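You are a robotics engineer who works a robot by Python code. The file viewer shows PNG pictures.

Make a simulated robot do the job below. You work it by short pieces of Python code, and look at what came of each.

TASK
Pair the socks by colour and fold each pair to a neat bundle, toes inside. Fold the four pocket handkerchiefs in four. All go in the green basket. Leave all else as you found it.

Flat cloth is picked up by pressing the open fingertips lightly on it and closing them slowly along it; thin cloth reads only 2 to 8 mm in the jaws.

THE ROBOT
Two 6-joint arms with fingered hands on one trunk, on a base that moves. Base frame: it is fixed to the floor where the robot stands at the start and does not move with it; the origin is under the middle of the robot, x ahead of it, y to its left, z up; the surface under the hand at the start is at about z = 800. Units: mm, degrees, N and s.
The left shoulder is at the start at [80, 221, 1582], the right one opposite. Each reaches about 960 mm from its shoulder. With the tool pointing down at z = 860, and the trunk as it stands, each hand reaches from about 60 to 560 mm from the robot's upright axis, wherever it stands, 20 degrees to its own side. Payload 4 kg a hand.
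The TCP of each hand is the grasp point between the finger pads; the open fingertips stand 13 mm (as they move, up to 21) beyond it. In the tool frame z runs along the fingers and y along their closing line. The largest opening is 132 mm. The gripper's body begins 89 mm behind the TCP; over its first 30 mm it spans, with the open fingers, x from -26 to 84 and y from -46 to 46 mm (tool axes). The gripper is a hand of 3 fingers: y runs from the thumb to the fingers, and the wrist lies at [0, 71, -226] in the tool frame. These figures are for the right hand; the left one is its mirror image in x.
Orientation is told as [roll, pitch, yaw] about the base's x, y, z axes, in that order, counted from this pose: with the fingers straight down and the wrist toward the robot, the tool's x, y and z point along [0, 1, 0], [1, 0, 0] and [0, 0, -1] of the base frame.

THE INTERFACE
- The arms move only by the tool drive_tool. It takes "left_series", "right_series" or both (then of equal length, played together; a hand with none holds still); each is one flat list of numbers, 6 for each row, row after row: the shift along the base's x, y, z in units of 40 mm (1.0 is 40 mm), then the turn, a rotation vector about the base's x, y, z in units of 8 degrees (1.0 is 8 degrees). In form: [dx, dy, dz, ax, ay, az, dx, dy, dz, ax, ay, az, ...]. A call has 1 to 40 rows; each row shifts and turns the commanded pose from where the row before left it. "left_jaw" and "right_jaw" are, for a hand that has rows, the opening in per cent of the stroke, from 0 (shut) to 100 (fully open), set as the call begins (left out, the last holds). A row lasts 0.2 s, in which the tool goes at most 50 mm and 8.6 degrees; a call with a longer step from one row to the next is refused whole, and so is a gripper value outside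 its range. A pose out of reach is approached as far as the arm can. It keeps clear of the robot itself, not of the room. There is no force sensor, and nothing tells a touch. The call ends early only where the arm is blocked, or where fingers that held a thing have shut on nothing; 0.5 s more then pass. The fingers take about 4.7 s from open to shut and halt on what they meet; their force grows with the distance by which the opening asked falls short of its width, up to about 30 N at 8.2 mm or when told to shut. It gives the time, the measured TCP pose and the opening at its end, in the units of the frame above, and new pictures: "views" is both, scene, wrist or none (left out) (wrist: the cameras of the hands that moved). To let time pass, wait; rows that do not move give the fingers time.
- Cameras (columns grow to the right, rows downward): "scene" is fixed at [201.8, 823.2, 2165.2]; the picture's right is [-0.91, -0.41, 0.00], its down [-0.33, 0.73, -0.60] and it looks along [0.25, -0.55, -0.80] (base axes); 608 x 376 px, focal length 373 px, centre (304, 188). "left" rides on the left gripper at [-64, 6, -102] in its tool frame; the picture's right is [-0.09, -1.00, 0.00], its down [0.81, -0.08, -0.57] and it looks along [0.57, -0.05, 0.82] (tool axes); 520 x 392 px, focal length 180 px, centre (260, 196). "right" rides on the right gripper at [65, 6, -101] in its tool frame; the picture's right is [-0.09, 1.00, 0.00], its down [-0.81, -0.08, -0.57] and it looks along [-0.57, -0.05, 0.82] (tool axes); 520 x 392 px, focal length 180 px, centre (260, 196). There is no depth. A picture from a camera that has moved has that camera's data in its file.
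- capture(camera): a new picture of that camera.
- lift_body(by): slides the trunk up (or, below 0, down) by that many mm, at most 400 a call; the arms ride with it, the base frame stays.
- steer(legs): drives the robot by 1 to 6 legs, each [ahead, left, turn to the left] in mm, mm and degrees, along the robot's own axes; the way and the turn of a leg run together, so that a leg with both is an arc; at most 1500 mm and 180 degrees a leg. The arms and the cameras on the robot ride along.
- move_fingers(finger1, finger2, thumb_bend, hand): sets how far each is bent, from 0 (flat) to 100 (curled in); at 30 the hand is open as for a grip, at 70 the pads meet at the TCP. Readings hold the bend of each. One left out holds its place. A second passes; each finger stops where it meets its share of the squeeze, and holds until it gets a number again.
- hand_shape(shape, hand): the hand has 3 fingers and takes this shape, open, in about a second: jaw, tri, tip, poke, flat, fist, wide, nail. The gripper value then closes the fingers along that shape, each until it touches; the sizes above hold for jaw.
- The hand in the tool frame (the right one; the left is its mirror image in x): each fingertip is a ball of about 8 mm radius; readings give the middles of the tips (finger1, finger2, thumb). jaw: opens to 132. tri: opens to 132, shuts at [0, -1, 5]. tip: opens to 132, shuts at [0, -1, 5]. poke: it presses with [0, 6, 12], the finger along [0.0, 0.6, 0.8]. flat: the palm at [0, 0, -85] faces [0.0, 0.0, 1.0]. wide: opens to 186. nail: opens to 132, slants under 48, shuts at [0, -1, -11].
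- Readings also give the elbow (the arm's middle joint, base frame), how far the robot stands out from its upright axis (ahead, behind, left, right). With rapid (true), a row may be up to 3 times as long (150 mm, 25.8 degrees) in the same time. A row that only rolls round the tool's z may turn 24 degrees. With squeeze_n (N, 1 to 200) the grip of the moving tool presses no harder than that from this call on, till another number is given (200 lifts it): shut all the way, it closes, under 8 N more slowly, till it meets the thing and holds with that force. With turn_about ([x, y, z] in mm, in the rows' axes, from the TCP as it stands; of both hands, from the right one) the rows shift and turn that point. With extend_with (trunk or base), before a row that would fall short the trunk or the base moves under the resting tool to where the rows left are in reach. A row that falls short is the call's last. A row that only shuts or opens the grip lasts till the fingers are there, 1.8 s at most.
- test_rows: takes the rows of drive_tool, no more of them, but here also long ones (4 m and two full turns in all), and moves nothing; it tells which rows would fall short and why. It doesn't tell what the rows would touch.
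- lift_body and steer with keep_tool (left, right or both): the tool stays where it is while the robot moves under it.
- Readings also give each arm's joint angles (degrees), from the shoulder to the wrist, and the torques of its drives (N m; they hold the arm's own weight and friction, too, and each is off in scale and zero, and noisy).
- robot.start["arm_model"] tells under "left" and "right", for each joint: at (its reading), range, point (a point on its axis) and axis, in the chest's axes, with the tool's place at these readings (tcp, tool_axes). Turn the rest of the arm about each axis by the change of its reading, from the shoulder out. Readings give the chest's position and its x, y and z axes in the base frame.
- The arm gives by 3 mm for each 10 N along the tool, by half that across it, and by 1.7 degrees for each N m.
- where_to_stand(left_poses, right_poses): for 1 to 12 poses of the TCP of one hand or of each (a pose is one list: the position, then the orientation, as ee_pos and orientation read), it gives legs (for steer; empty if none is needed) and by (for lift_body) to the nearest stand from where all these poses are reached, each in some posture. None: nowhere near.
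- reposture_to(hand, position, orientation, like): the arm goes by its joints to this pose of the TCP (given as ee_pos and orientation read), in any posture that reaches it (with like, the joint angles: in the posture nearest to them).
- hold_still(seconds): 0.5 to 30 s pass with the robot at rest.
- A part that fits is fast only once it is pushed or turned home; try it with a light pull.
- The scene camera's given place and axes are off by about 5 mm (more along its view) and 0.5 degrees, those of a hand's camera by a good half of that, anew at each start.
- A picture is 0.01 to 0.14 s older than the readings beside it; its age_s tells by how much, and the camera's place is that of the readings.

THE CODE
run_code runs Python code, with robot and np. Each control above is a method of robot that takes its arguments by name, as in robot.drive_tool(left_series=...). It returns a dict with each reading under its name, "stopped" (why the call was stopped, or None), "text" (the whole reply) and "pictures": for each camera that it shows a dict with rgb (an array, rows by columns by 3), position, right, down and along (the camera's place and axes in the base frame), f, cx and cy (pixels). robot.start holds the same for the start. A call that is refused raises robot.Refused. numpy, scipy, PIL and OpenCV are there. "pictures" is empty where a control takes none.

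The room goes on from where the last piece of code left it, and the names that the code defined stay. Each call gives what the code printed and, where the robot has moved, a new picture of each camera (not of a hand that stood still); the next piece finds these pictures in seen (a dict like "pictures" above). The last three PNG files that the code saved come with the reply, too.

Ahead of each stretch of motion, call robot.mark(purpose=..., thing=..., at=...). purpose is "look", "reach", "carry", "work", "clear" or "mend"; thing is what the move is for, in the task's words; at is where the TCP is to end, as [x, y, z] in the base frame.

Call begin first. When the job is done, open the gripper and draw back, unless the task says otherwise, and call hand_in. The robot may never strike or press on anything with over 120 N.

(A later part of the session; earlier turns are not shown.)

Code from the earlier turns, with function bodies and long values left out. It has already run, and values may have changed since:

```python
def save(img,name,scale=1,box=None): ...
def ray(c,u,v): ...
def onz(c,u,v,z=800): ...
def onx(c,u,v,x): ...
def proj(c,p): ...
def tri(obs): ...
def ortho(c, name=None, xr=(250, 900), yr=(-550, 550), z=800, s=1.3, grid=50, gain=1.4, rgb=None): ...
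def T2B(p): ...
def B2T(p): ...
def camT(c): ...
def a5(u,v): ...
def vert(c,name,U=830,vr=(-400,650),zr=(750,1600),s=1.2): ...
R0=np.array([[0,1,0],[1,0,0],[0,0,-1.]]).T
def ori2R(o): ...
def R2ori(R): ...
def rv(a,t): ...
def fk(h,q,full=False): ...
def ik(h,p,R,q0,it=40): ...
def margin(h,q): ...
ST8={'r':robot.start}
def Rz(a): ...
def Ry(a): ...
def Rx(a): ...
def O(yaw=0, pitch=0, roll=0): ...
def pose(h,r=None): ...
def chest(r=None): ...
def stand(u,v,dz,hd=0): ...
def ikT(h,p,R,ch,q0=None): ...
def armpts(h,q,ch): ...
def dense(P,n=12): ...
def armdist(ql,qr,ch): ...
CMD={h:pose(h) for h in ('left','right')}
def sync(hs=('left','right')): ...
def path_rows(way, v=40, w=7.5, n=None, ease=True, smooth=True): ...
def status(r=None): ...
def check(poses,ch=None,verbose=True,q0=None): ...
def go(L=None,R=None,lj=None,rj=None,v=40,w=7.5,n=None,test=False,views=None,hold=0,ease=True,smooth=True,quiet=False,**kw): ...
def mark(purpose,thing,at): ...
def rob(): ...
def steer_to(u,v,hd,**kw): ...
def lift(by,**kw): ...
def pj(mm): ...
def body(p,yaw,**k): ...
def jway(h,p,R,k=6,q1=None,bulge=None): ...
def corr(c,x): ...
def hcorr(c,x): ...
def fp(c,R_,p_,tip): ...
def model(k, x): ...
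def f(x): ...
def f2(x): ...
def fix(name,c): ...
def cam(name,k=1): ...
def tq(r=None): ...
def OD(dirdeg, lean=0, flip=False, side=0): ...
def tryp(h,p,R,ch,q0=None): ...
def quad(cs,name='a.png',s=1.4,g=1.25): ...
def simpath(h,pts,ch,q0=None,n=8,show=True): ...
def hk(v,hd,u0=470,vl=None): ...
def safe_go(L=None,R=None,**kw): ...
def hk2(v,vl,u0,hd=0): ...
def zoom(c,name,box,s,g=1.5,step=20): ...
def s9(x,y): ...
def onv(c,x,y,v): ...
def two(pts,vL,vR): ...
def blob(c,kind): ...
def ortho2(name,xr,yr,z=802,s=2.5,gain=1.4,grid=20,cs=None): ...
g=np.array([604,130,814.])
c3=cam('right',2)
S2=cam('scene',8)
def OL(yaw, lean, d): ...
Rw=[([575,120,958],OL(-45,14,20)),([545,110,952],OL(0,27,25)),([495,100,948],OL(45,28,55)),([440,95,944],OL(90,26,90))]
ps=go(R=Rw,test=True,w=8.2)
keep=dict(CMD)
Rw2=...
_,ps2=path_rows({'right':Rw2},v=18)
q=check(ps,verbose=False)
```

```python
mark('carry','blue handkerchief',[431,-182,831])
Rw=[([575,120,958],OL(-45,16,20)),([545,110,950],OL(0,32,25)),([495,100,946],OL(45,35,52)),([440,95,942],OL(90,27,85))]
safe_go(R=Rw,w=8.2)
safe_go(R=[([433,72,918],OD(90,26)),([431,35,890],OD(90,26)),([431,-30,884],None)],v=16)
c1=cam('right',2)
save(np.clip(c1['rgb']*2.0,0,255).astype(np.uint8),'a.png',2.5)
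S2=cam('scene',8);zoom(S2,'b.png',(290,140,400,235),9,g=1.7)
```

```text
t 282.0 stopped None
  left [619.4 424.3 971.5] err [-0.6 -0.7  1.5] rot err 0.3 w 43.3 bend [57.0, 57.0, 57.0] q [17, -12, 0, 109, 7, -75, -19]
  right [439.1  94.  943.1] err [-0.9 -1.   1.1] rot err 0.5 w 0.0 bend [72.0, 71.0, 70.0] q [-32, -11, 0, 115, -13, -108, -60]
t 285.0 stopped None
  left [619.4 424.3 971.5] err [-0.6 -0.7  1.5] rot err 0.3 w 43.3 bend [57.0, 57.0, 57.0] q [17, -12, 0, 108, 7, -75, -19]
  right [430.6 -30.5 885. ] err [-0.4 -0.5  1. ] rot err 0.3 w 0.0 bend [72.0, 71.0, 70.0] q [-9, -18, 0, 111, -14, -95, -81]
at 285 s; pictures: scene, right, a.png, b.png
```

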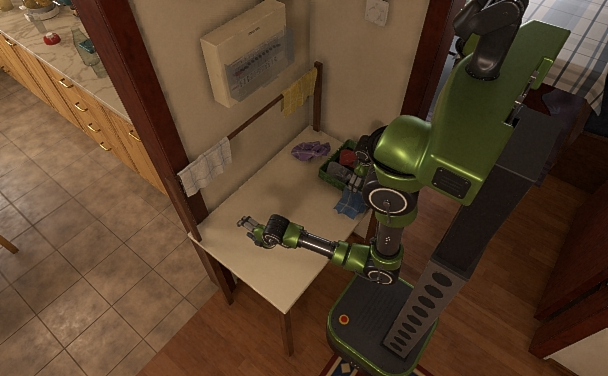

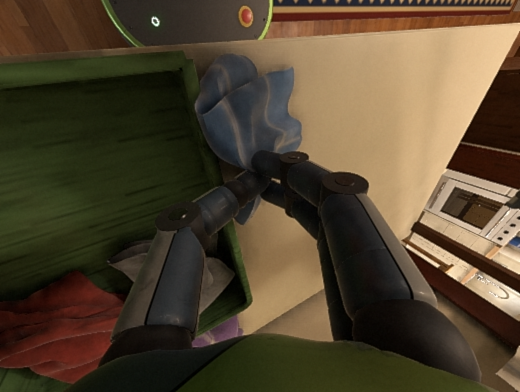

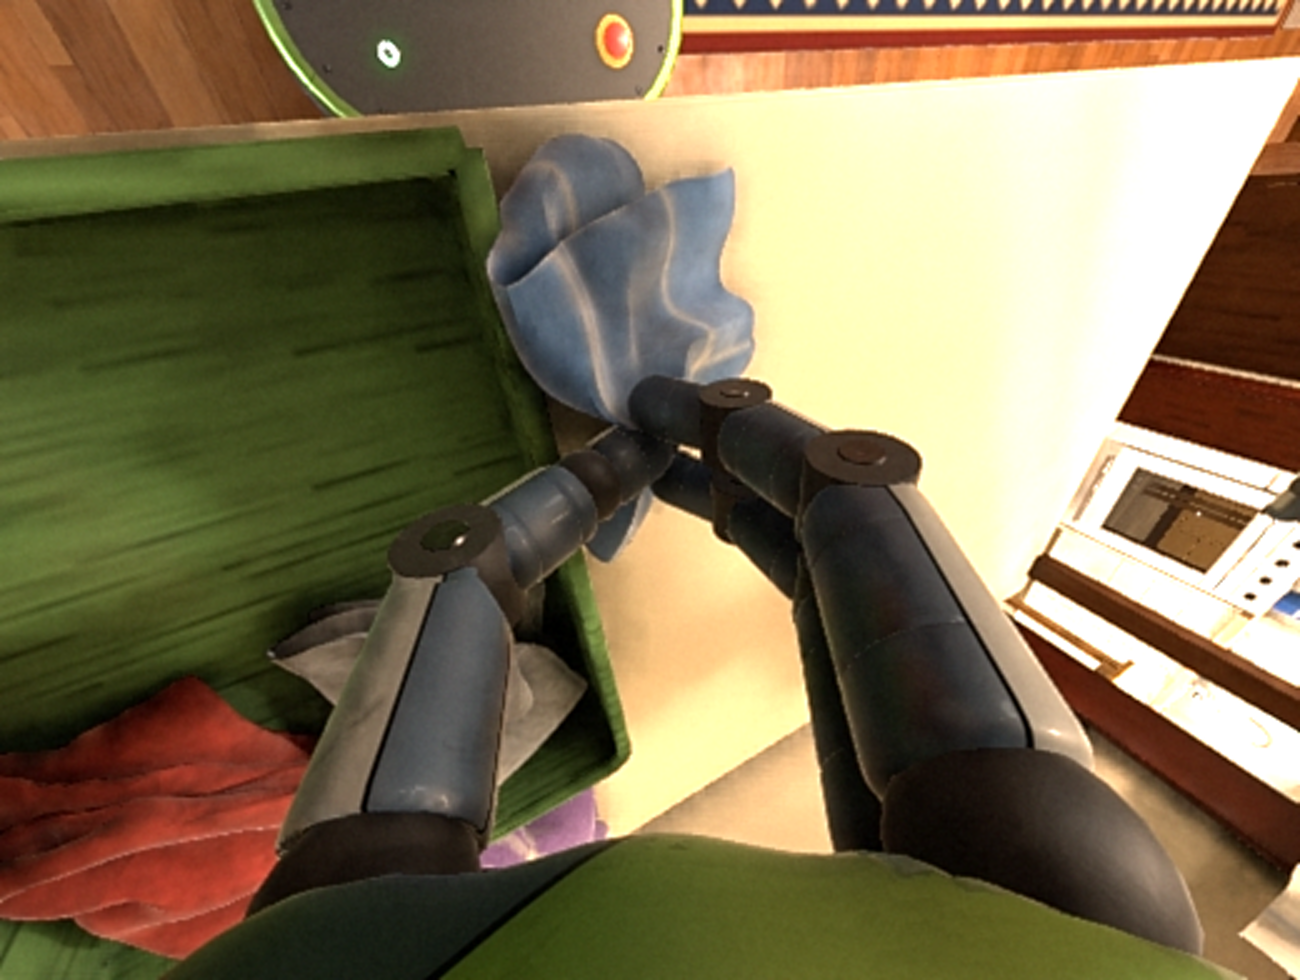

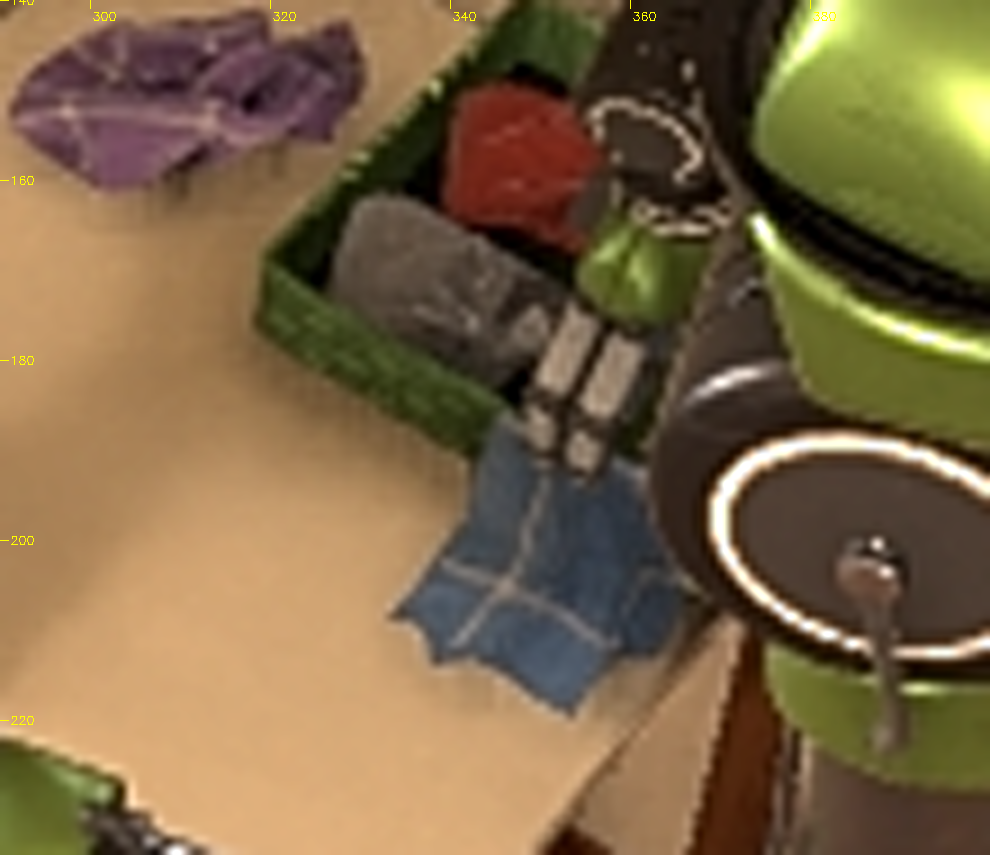

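```python
c1=cam('right',5)
zoom(c1,'a.png',(170,40,330,200),6,g=2.0)
ortho(c1,'b.png',xr=(320,540),yr=(-100,100),z=806,s=4,grid=20,gain=2);
S2=cam('scene',16)
ortho(S2,'c.png',xr=(320,540),yr=(-120,100),z=806,s=4,grid=20,gain=2);
```

```text
at 285 s; pictures: a.png, b.png, c.png
```

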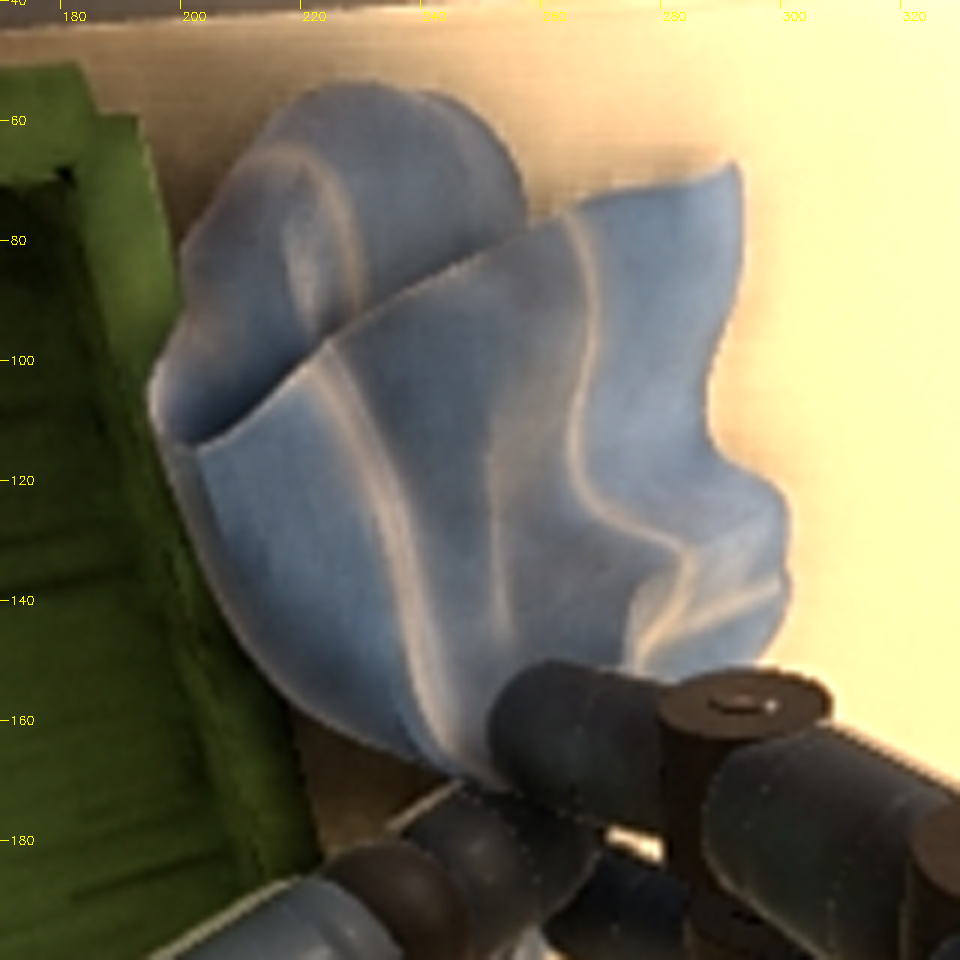

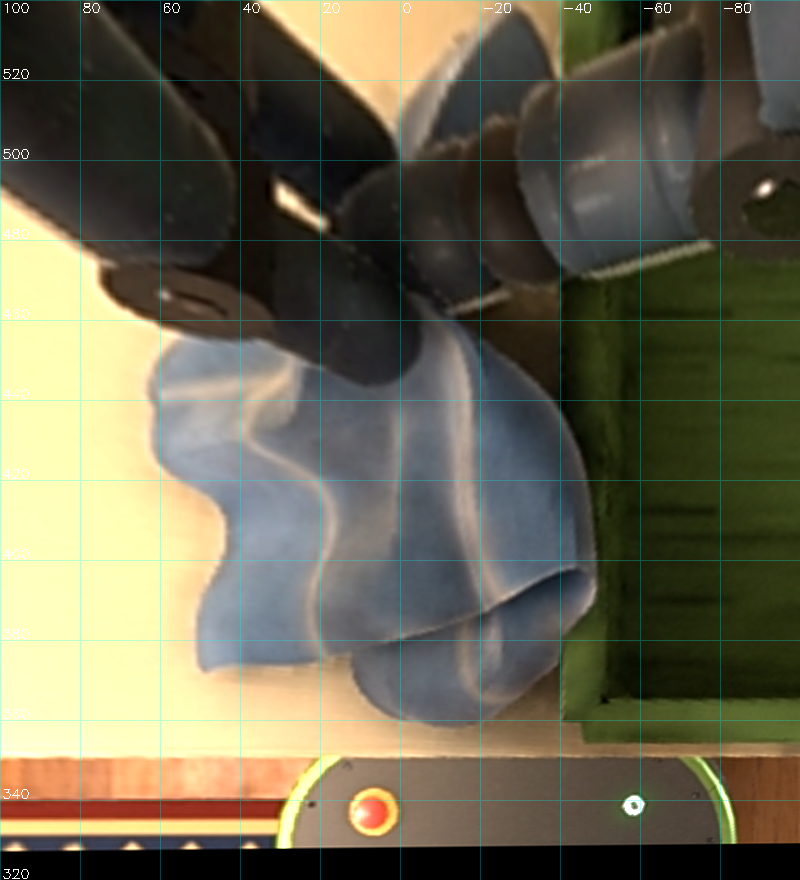

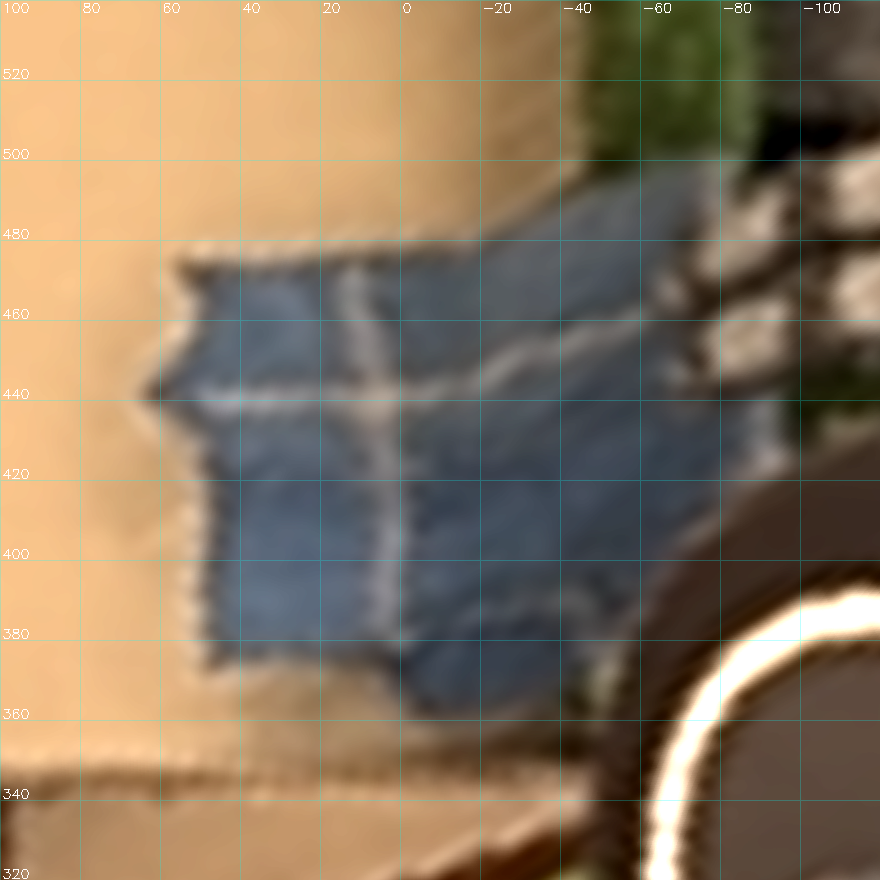

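```python
mark('mend','blue handkerchief',[480,60,824])
Rw=[([440,0,925],OL(90,28,85)),([470,110,945],OL(90,32,75)),([480,175,940],OL(90,34,70)),([480,160,910],OL(90,32,75)),([480,110,865],OL(90,30,85)),([480,70,838],OD(90,30)),([480,40,822],OD(90,30))]
_,ps=path_rows({'right':Rw},v=22);check(ps)
safe_go(R=Rw,v=22)
c1=cam('right',3)
zoom(c1,'a.png',(150,20,430,260),4,g=1.7)
ortho(c1,'b.png',xr=(380,580),yr=(-20,220),z=806,s=4,grid=20,gain=1.7);
S2=cam('scene',16)
ortho(S2,'c.png',xr=(380,580),yr=(-20,220),z=806,s=4,grid=20,gain=2);
```

```text
check rows 20 err {'right': np.float64(0.3)} margin {'right': 15} armdist 277 {'right': [-14, -8, 0, 90, -9, -85, -73]}
t 289.6 stopped None
  left [619.3 424.4 971.5] err [-0.7 -0.6  1.5] rot err 0.3 w 43.3 bend [57.0, 57.0, 57.0] q [17, -12, 0, 109, 7, -75, -19]
  right [479.   39.8 823.3] err [-1.  -0.2  1.3] rot err 0.4 w 0.0 bend [72.0, 71.0, 70.0] q [-16, -8, 0, 91, -10, -86, -71]
at 290 s; pictures: scene, right, a.png, b.png, c.png
```

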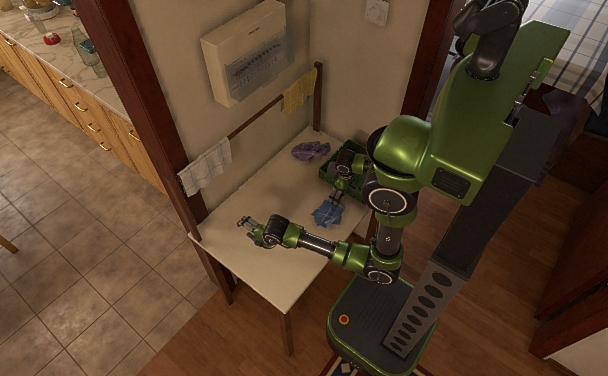

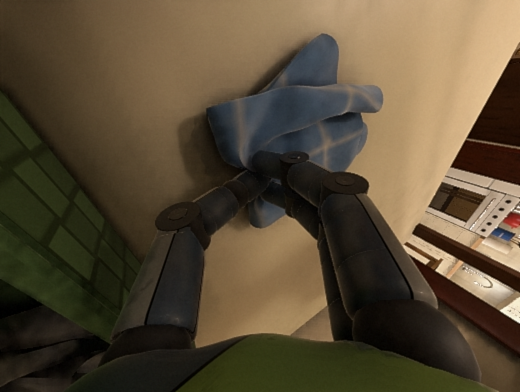

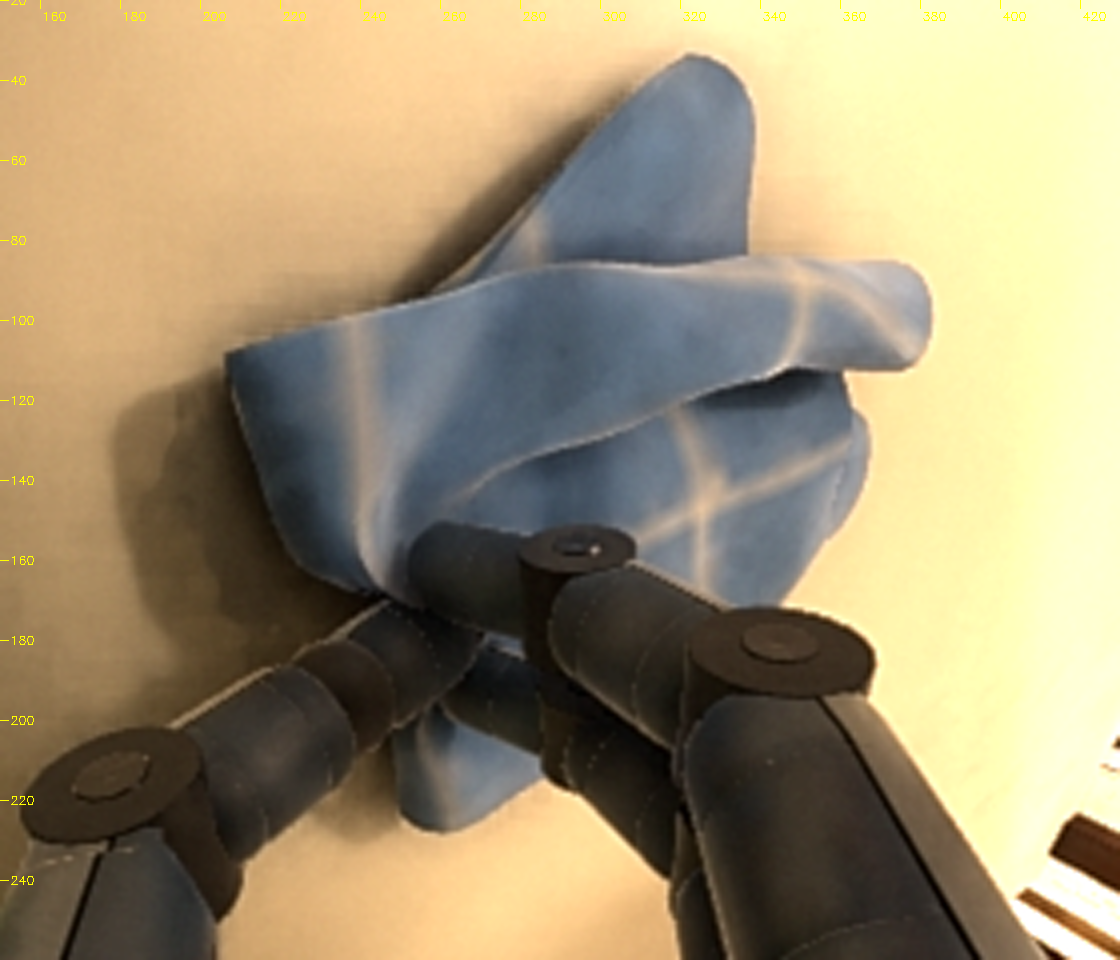

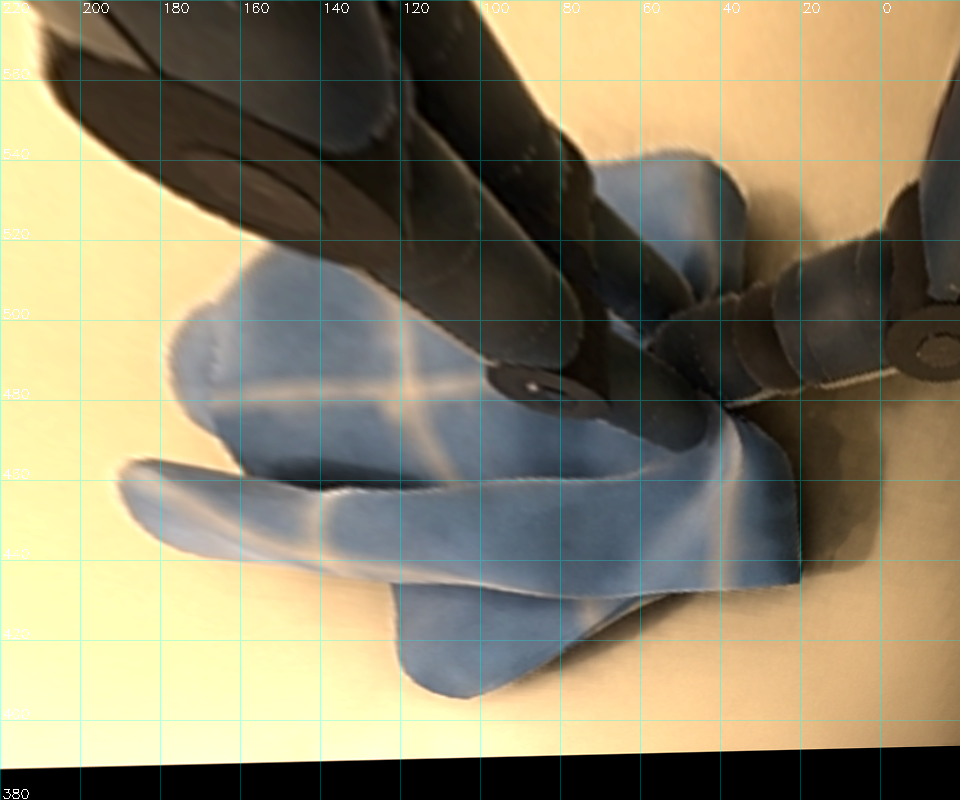

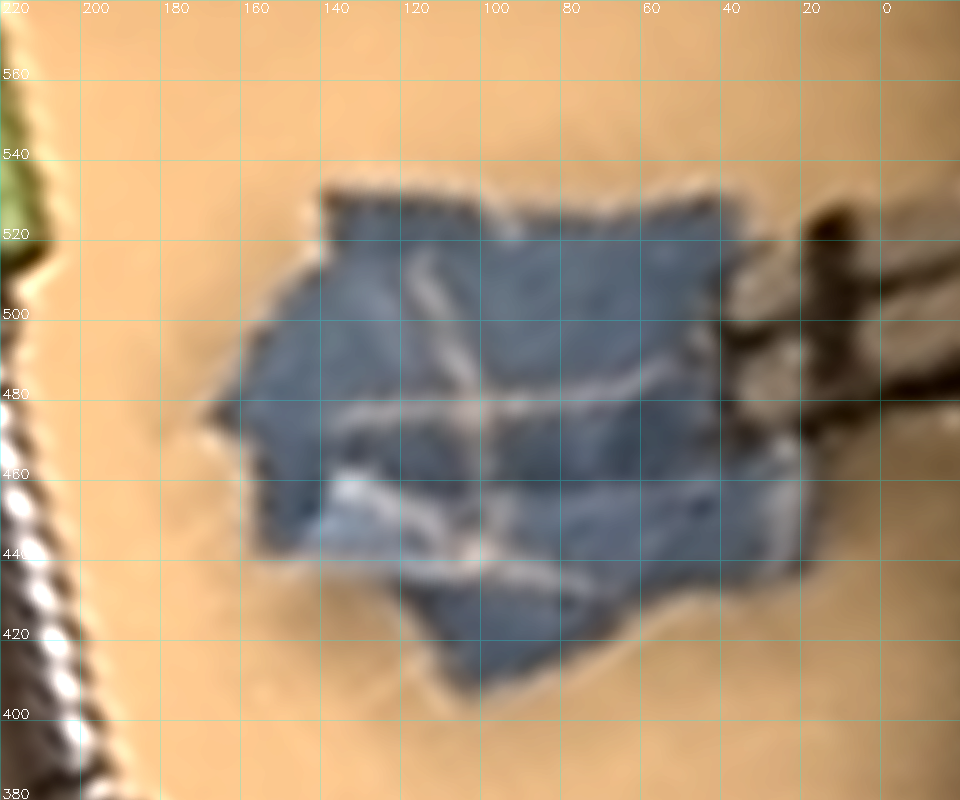

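```python
import inspect
status()
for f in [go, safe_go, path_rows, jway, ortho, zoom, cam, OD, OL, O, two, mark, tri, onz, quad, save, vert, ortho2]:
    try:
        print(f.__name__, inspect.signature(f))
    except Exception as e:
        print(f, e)
cs=cam('scene'); cr=cam('right'); cl=cam('left')
print(type(cs), cs.keys())
```

```text
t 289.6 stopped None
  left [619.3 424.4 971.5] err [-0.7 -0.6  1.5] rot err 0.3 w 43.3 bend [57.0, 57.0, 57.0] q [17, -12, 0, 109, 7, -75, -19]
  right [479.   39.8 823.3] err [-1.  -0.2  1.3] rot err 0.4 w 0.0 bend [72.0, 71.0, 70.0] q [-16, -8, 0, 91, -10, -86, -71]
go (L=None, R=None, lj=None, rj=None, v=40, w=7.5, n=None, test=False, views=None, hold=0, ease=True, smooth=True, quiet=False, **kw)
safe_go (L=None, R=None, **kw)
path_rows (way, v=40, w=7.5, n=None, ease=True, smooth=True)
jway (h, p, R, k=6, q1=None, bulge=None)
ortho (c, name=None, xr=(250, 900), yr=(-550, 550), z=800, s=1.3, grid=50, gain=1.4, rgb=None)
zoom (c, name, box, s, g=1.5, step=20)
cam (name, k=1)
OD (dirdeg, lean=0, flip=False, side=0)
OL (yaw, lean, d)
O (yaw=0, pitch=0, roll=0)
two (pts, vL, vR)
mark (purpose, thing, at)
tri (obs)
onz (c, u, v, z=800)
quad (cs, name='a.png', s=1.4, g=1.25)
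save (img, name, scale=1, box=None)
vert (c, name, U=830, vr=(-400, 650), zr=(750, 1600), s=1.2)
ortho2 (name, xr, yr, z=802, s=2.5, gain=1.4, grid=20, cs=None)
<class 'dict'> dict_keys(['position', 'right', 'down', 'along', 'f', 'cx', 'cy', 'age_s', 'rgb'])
at 290 s; pictures: none, as the robot has not moved
```

```python
ortho(cs,'a.png',xr=(330,900),yr=(-320,550),z=802,s=1.4)
ortho(cr,'b.png',xr=(350,650),yr=(-80,260),z=804,s=3.0,grid=20)
save(cr['rgb'],'c.png',2)
```

```text
at 290 s; pictures: a.png, b.png, c.png
```

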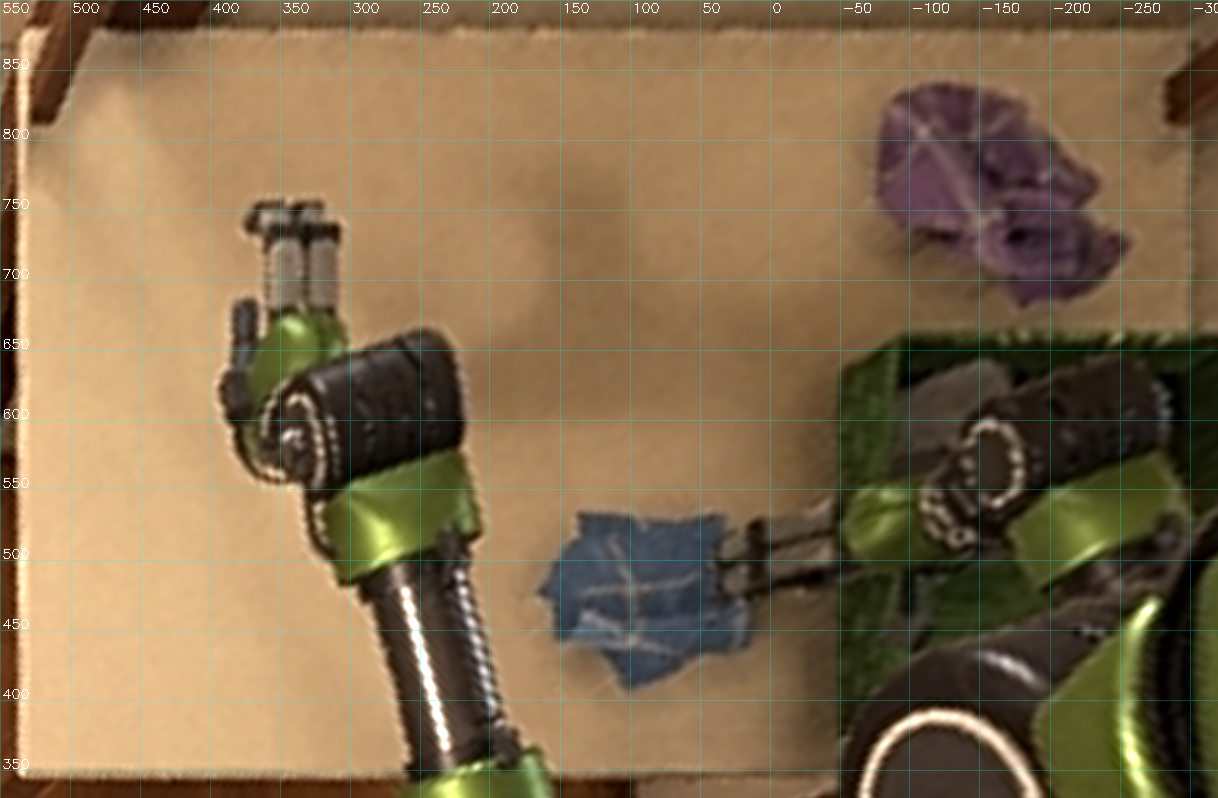

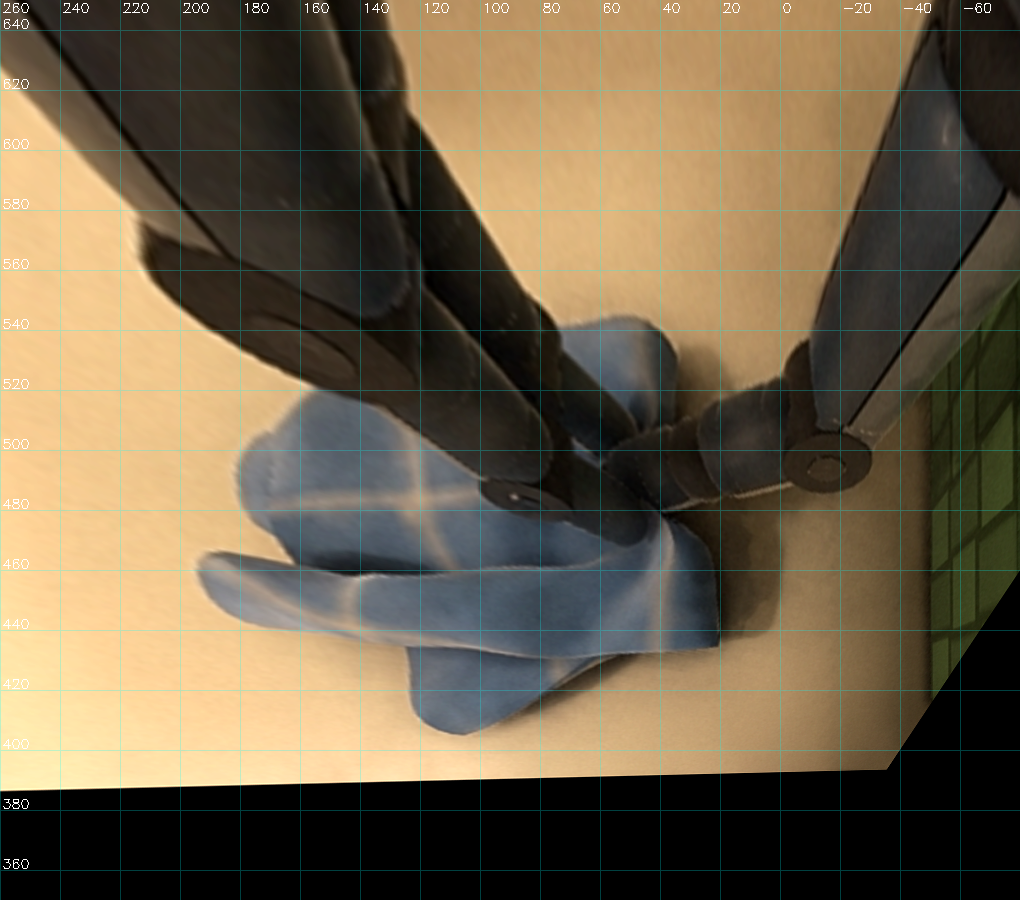

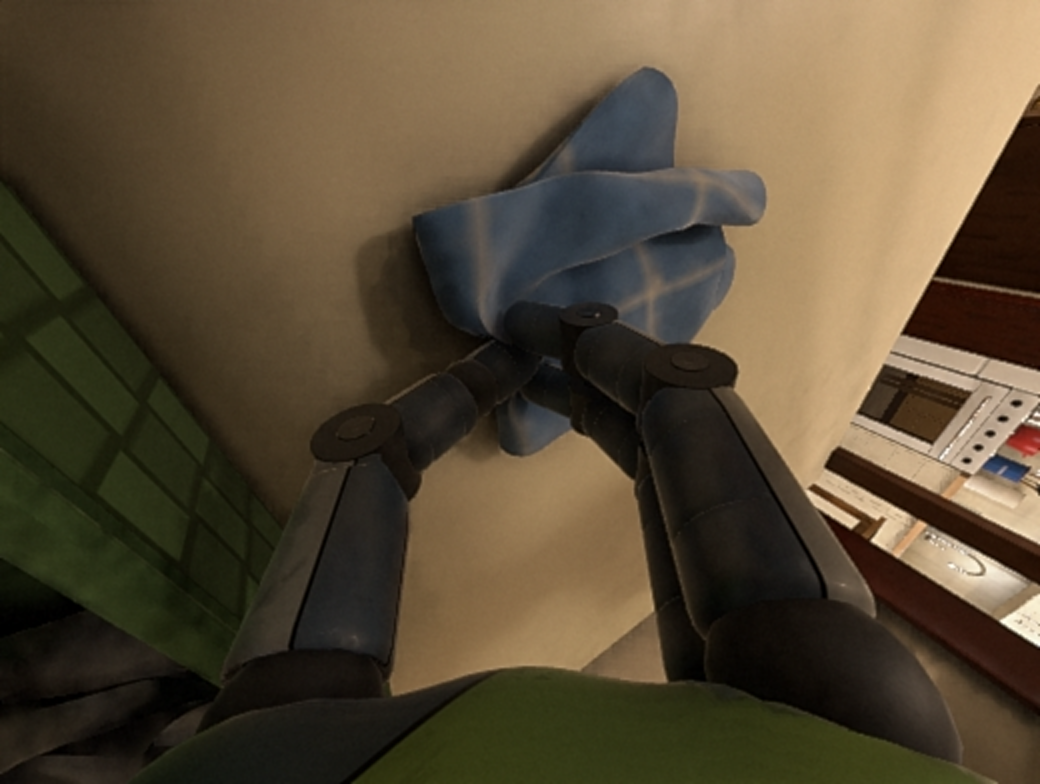

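```python
mark('mend','blue handkerchief',(480,70,890))
go(R=[((480,39,825),OD(90,30))],rj=pj(24),hold=3,quiet=True)
safe_go(R=[((480,28,850),OD(90,28)),((480,70,890),OD(90,20))],v=25)
cs=cam('scene',3); cr=cam('right',2); cl=cam('left',2)
ortho(cs,'a.png',xr=(350,650),yr=(-80,260),z=806,s=3.0,grid=20)
ortho(cr,'b.png',xr=(350,650),yr=(-80,260),z=806,s=3.0,grid=20)
save(cr['rgb'],'c.png',2)
```

```text
t 292.6 stopped None
  left [619.5 424.3 971.6] err [-0.5 -0.7  1.6] rot err 0.3 w 43.3 bend [57.0, 57.0, 57.0] q [17, -12, 0, 109, 7, -75, -19]
  right [479.3  68.7 891.1] err [-0.7 -1.3  1.1] rot err 0.5 w 23.9 bend [63.0, 63.0, 63.0] q [-28, -5, 0, 100, -18, -104, -64]
at 293 s; pictures: scene, right, a.png, b.png, c.png
```

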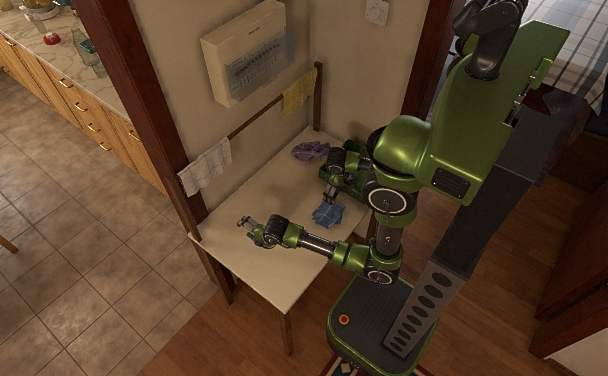

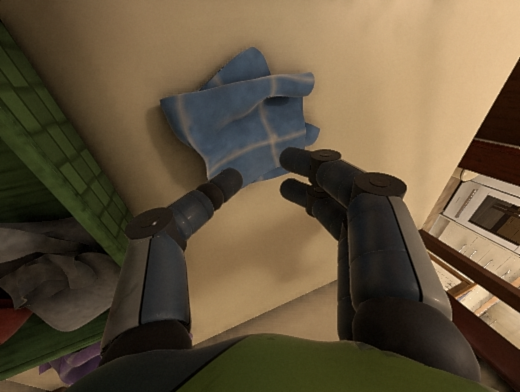

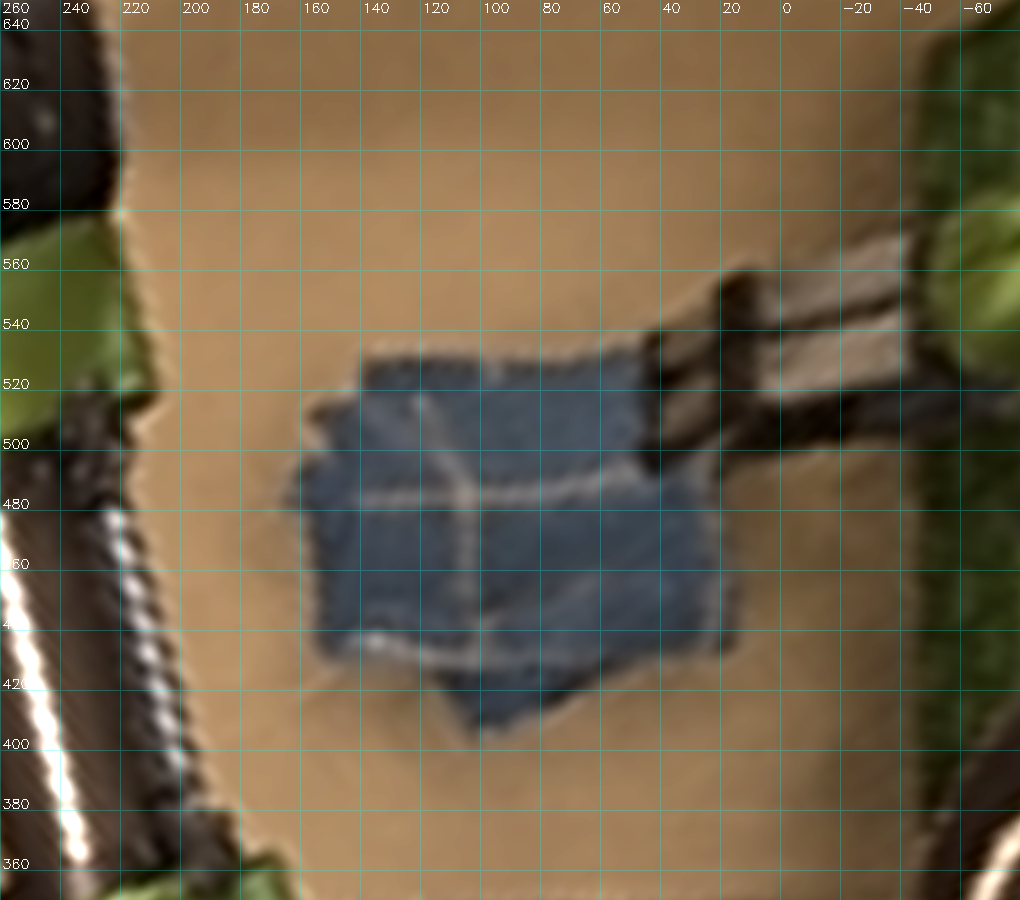

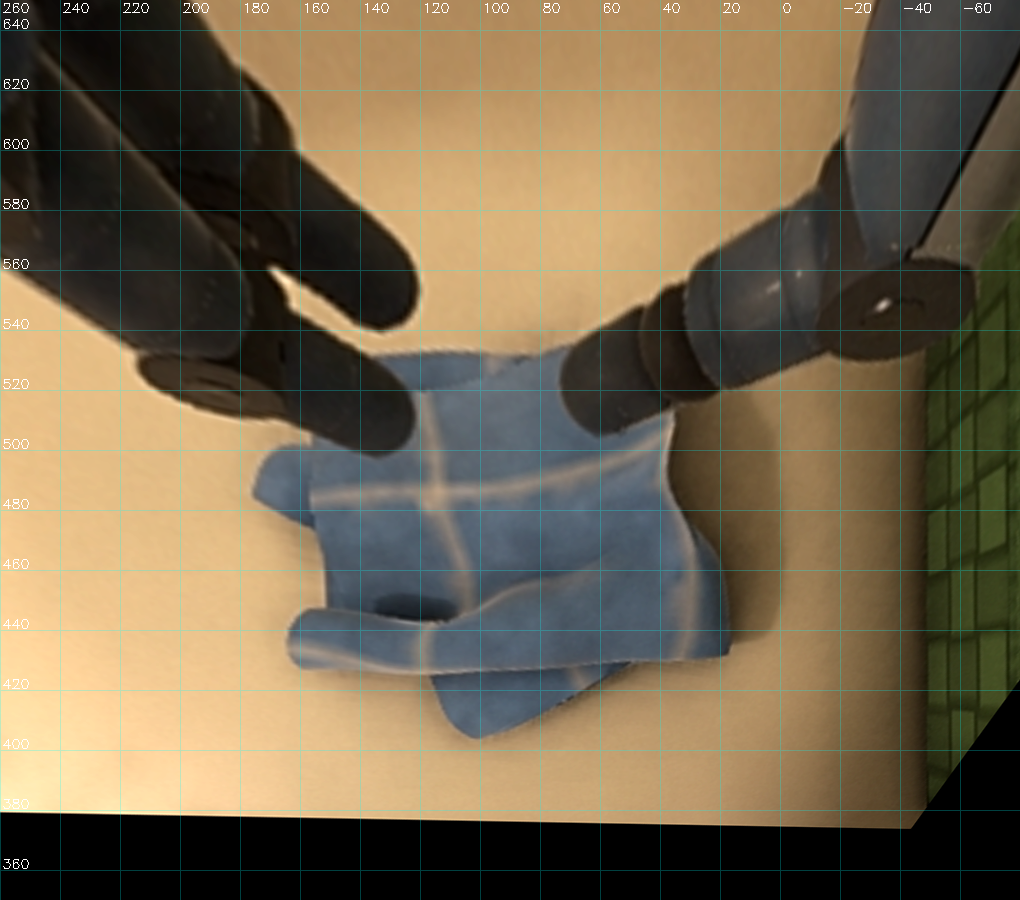

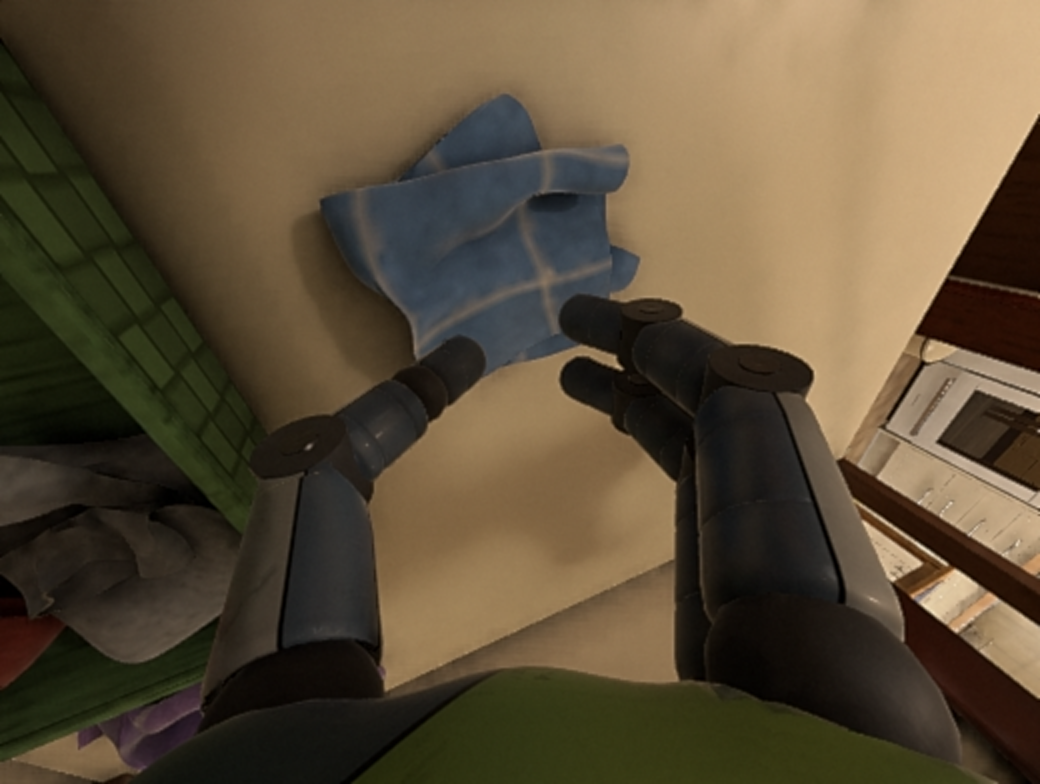

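```python
ch=chest()
def tik(h,lst,q=None,ch=None):
    ch=ch or chest()
    q=np.array(ST8['r'][h+'_joint angles'],float) if q is None else q
    for p,R in lst:
        q,e=ikT(h,np.array(p,float),R,ch,q)
        print(np.round(p),round(e,1),round(margin(h,q)),q.round().astype(int).tolist())
    return q
tik('right',[((480,135,850),OD(90,0)),((480,135,814),OD(90,0)),((480,90,900),OL(90,15,0)),((480,60,940),OL(90,25,0)),((500,100,1060),OL(90,45,20))])
tik('right',[((480,135,850),OD(90,10)),((480,135,814),OD(90,5))])
```

```text
[480 135 850] 0.0 3 [-43, 9, 0, 76, -30, -112, -50]
[480 135 814] 0.0 9 [-43, 11, 0, 67, -29, -106, -47]
[480  90 900] 0.0 4 [-44, -3, 0, 97, -39, -111, -48]
[480  60 940] 0.1 5 [-45, -11, 0, 109, -46, -110, -46]
[ 500  100 1060] 0.0 11 [-49, -15, 0, 128, -48, -104, -40]
[480 135 850] 0.0 9 [-39, 4, 0, 83, -23, -106, -52]
[480 135 814] 0.0 12 [-41, 8, 0, 72, -26, -103, -48]
at 293 s; pictures: none, as the robot has not moved
```

```python
mark('mend','blue handkerchief',(480,135,814))
safe_go(R=[((480,128,855),OD(90,8)),((480,135,830),OD(90,0)),((480,135,814.5),OD(90,0))],rj=pj(28),v=22)
cr=cam('right',2); save(cr['rgb'],'a.png',2)
go(R=[(None,None)],rj=0,hold=7)
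cr=cam('right',2); save(cr['rgb'],'b.png',2)
```

```text
t 294.3 stopped None
  left [618.8 423.9 971.8] err [-1.2 -1.1  1.8] rot err 0.3 w 43.3 bend [57.0, 57.0, 57.0] q [17, -12, 0, 109, 7, -75, -19]
  right [479.7 134.1 817.1] err [-0.3 -0.9  2.6] rot err 0.5 w 27.7 bend [61.0, 62.0, 61.0] q [-44, 12, 0, 66, -28, -107, -45]
t 297.7 stopped None
  left [619.3 424.4 971.6] err [-0.7 -0.6  1.6] rot err 0.3 w 43.3 bend [57.0, 57.0, 57.0] q [17, -12, 0, 109, 7, -75, -19]
  right [479.5 135.  817. ] err [-0.5 -0.   2.5] rot err 0.2 w 1.1 bend [72.0, 72.0, 67.0] q [-44, 12, 0, 66, -28, -107, -45]
at 298 s; pictures: scene, right, a.png, b.png
```

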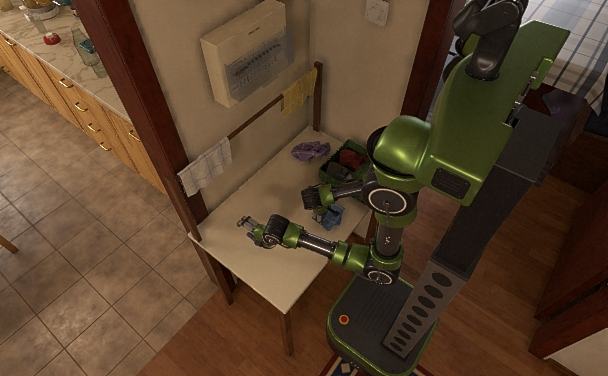

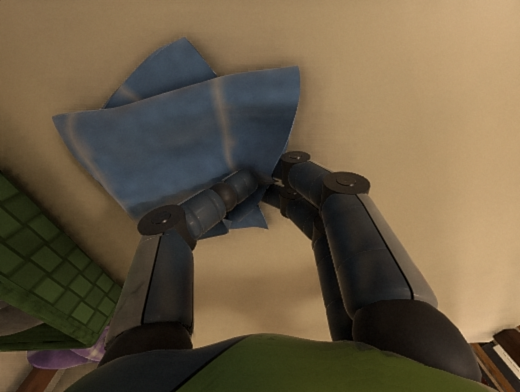

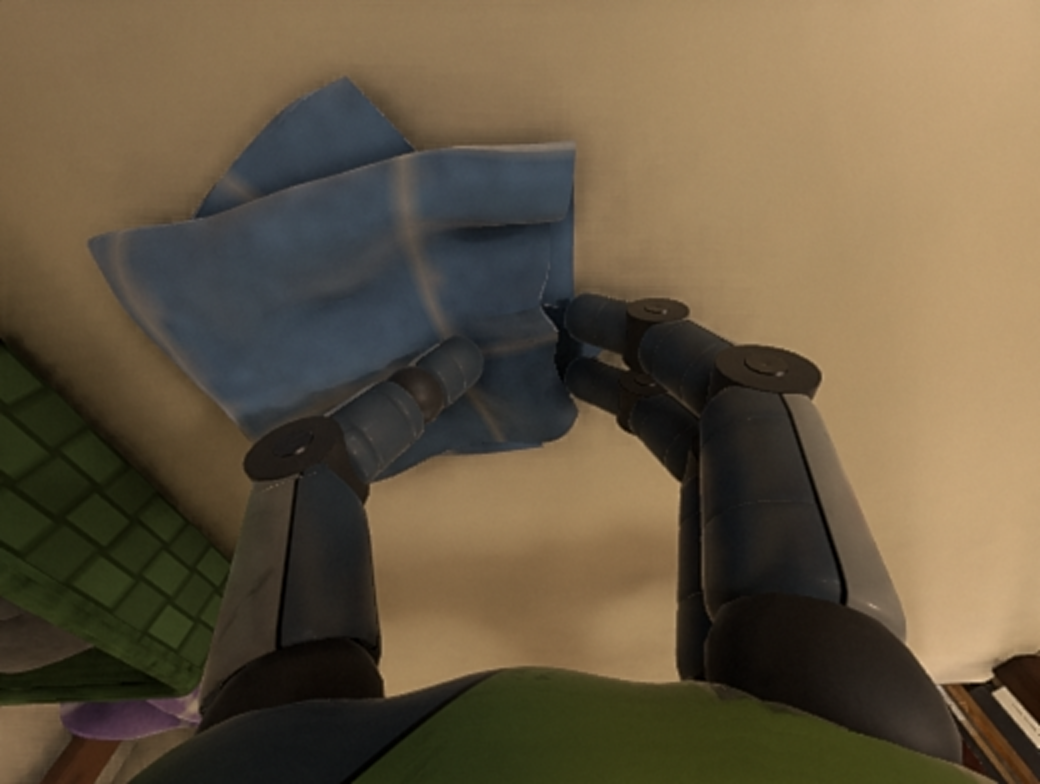

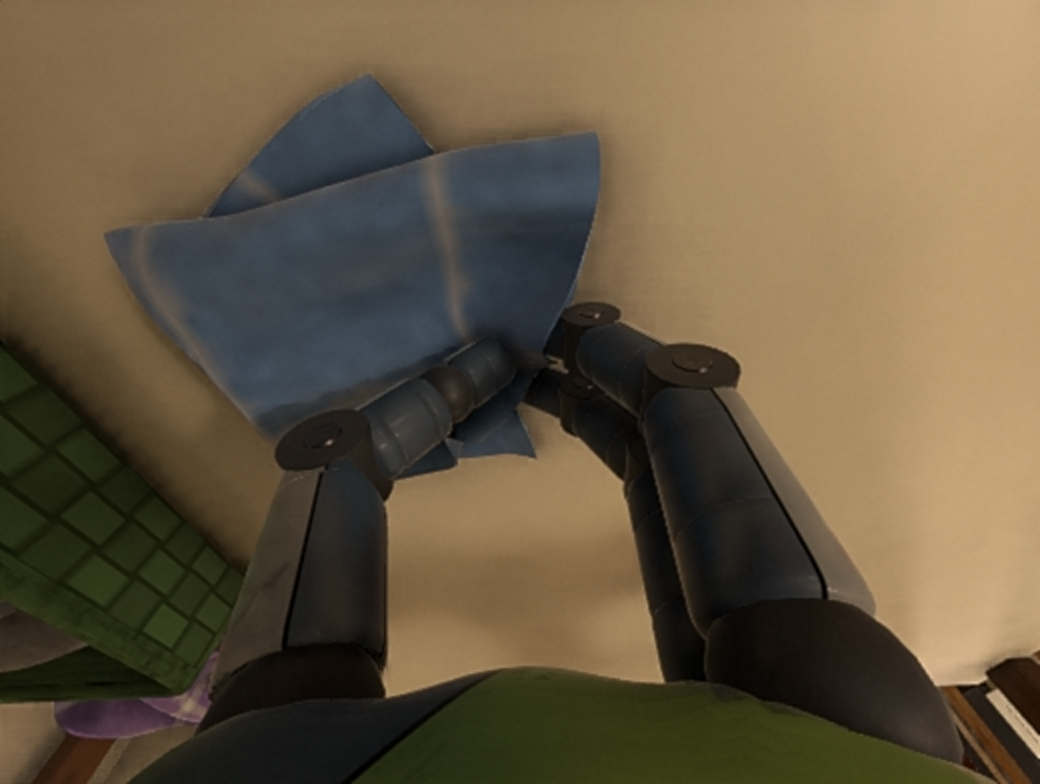

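```python
mark('mend','blue handkerchief',(480,75,905))
safe_go(R=[((480,128,845),OL(90,4,30)),((480,75,905),OL(90,16,10))],v=22)
cs=cam('scene',3); cr=cam('right',2); cl=cam('left',2)
save(cr['rgb'],'a.png',2)
zoom(cs,'b.png',(290,170,380,250),10)
save(cl['rgb'],'c.png',2)
```

```text
t 299.6 stopped None
  left [619.4 424.2 971.6] err [-0.6 -0.8  1.6] rot err 0.3 w 43.3 bend [57.0, 57.0, 57.0] q [17, -12, 0, 109, 7, -75, -19]
  right [479.4  74.  906.2] err [-0.6 -1.   1.2] rot err 0.3 w 1.1 bend [72.0, 72.0, 67.0] q [-44, -6, 0, 101, -38, -110, -48]
at 300 s; pictures: scene, right, a.png, b.png, c.png
```

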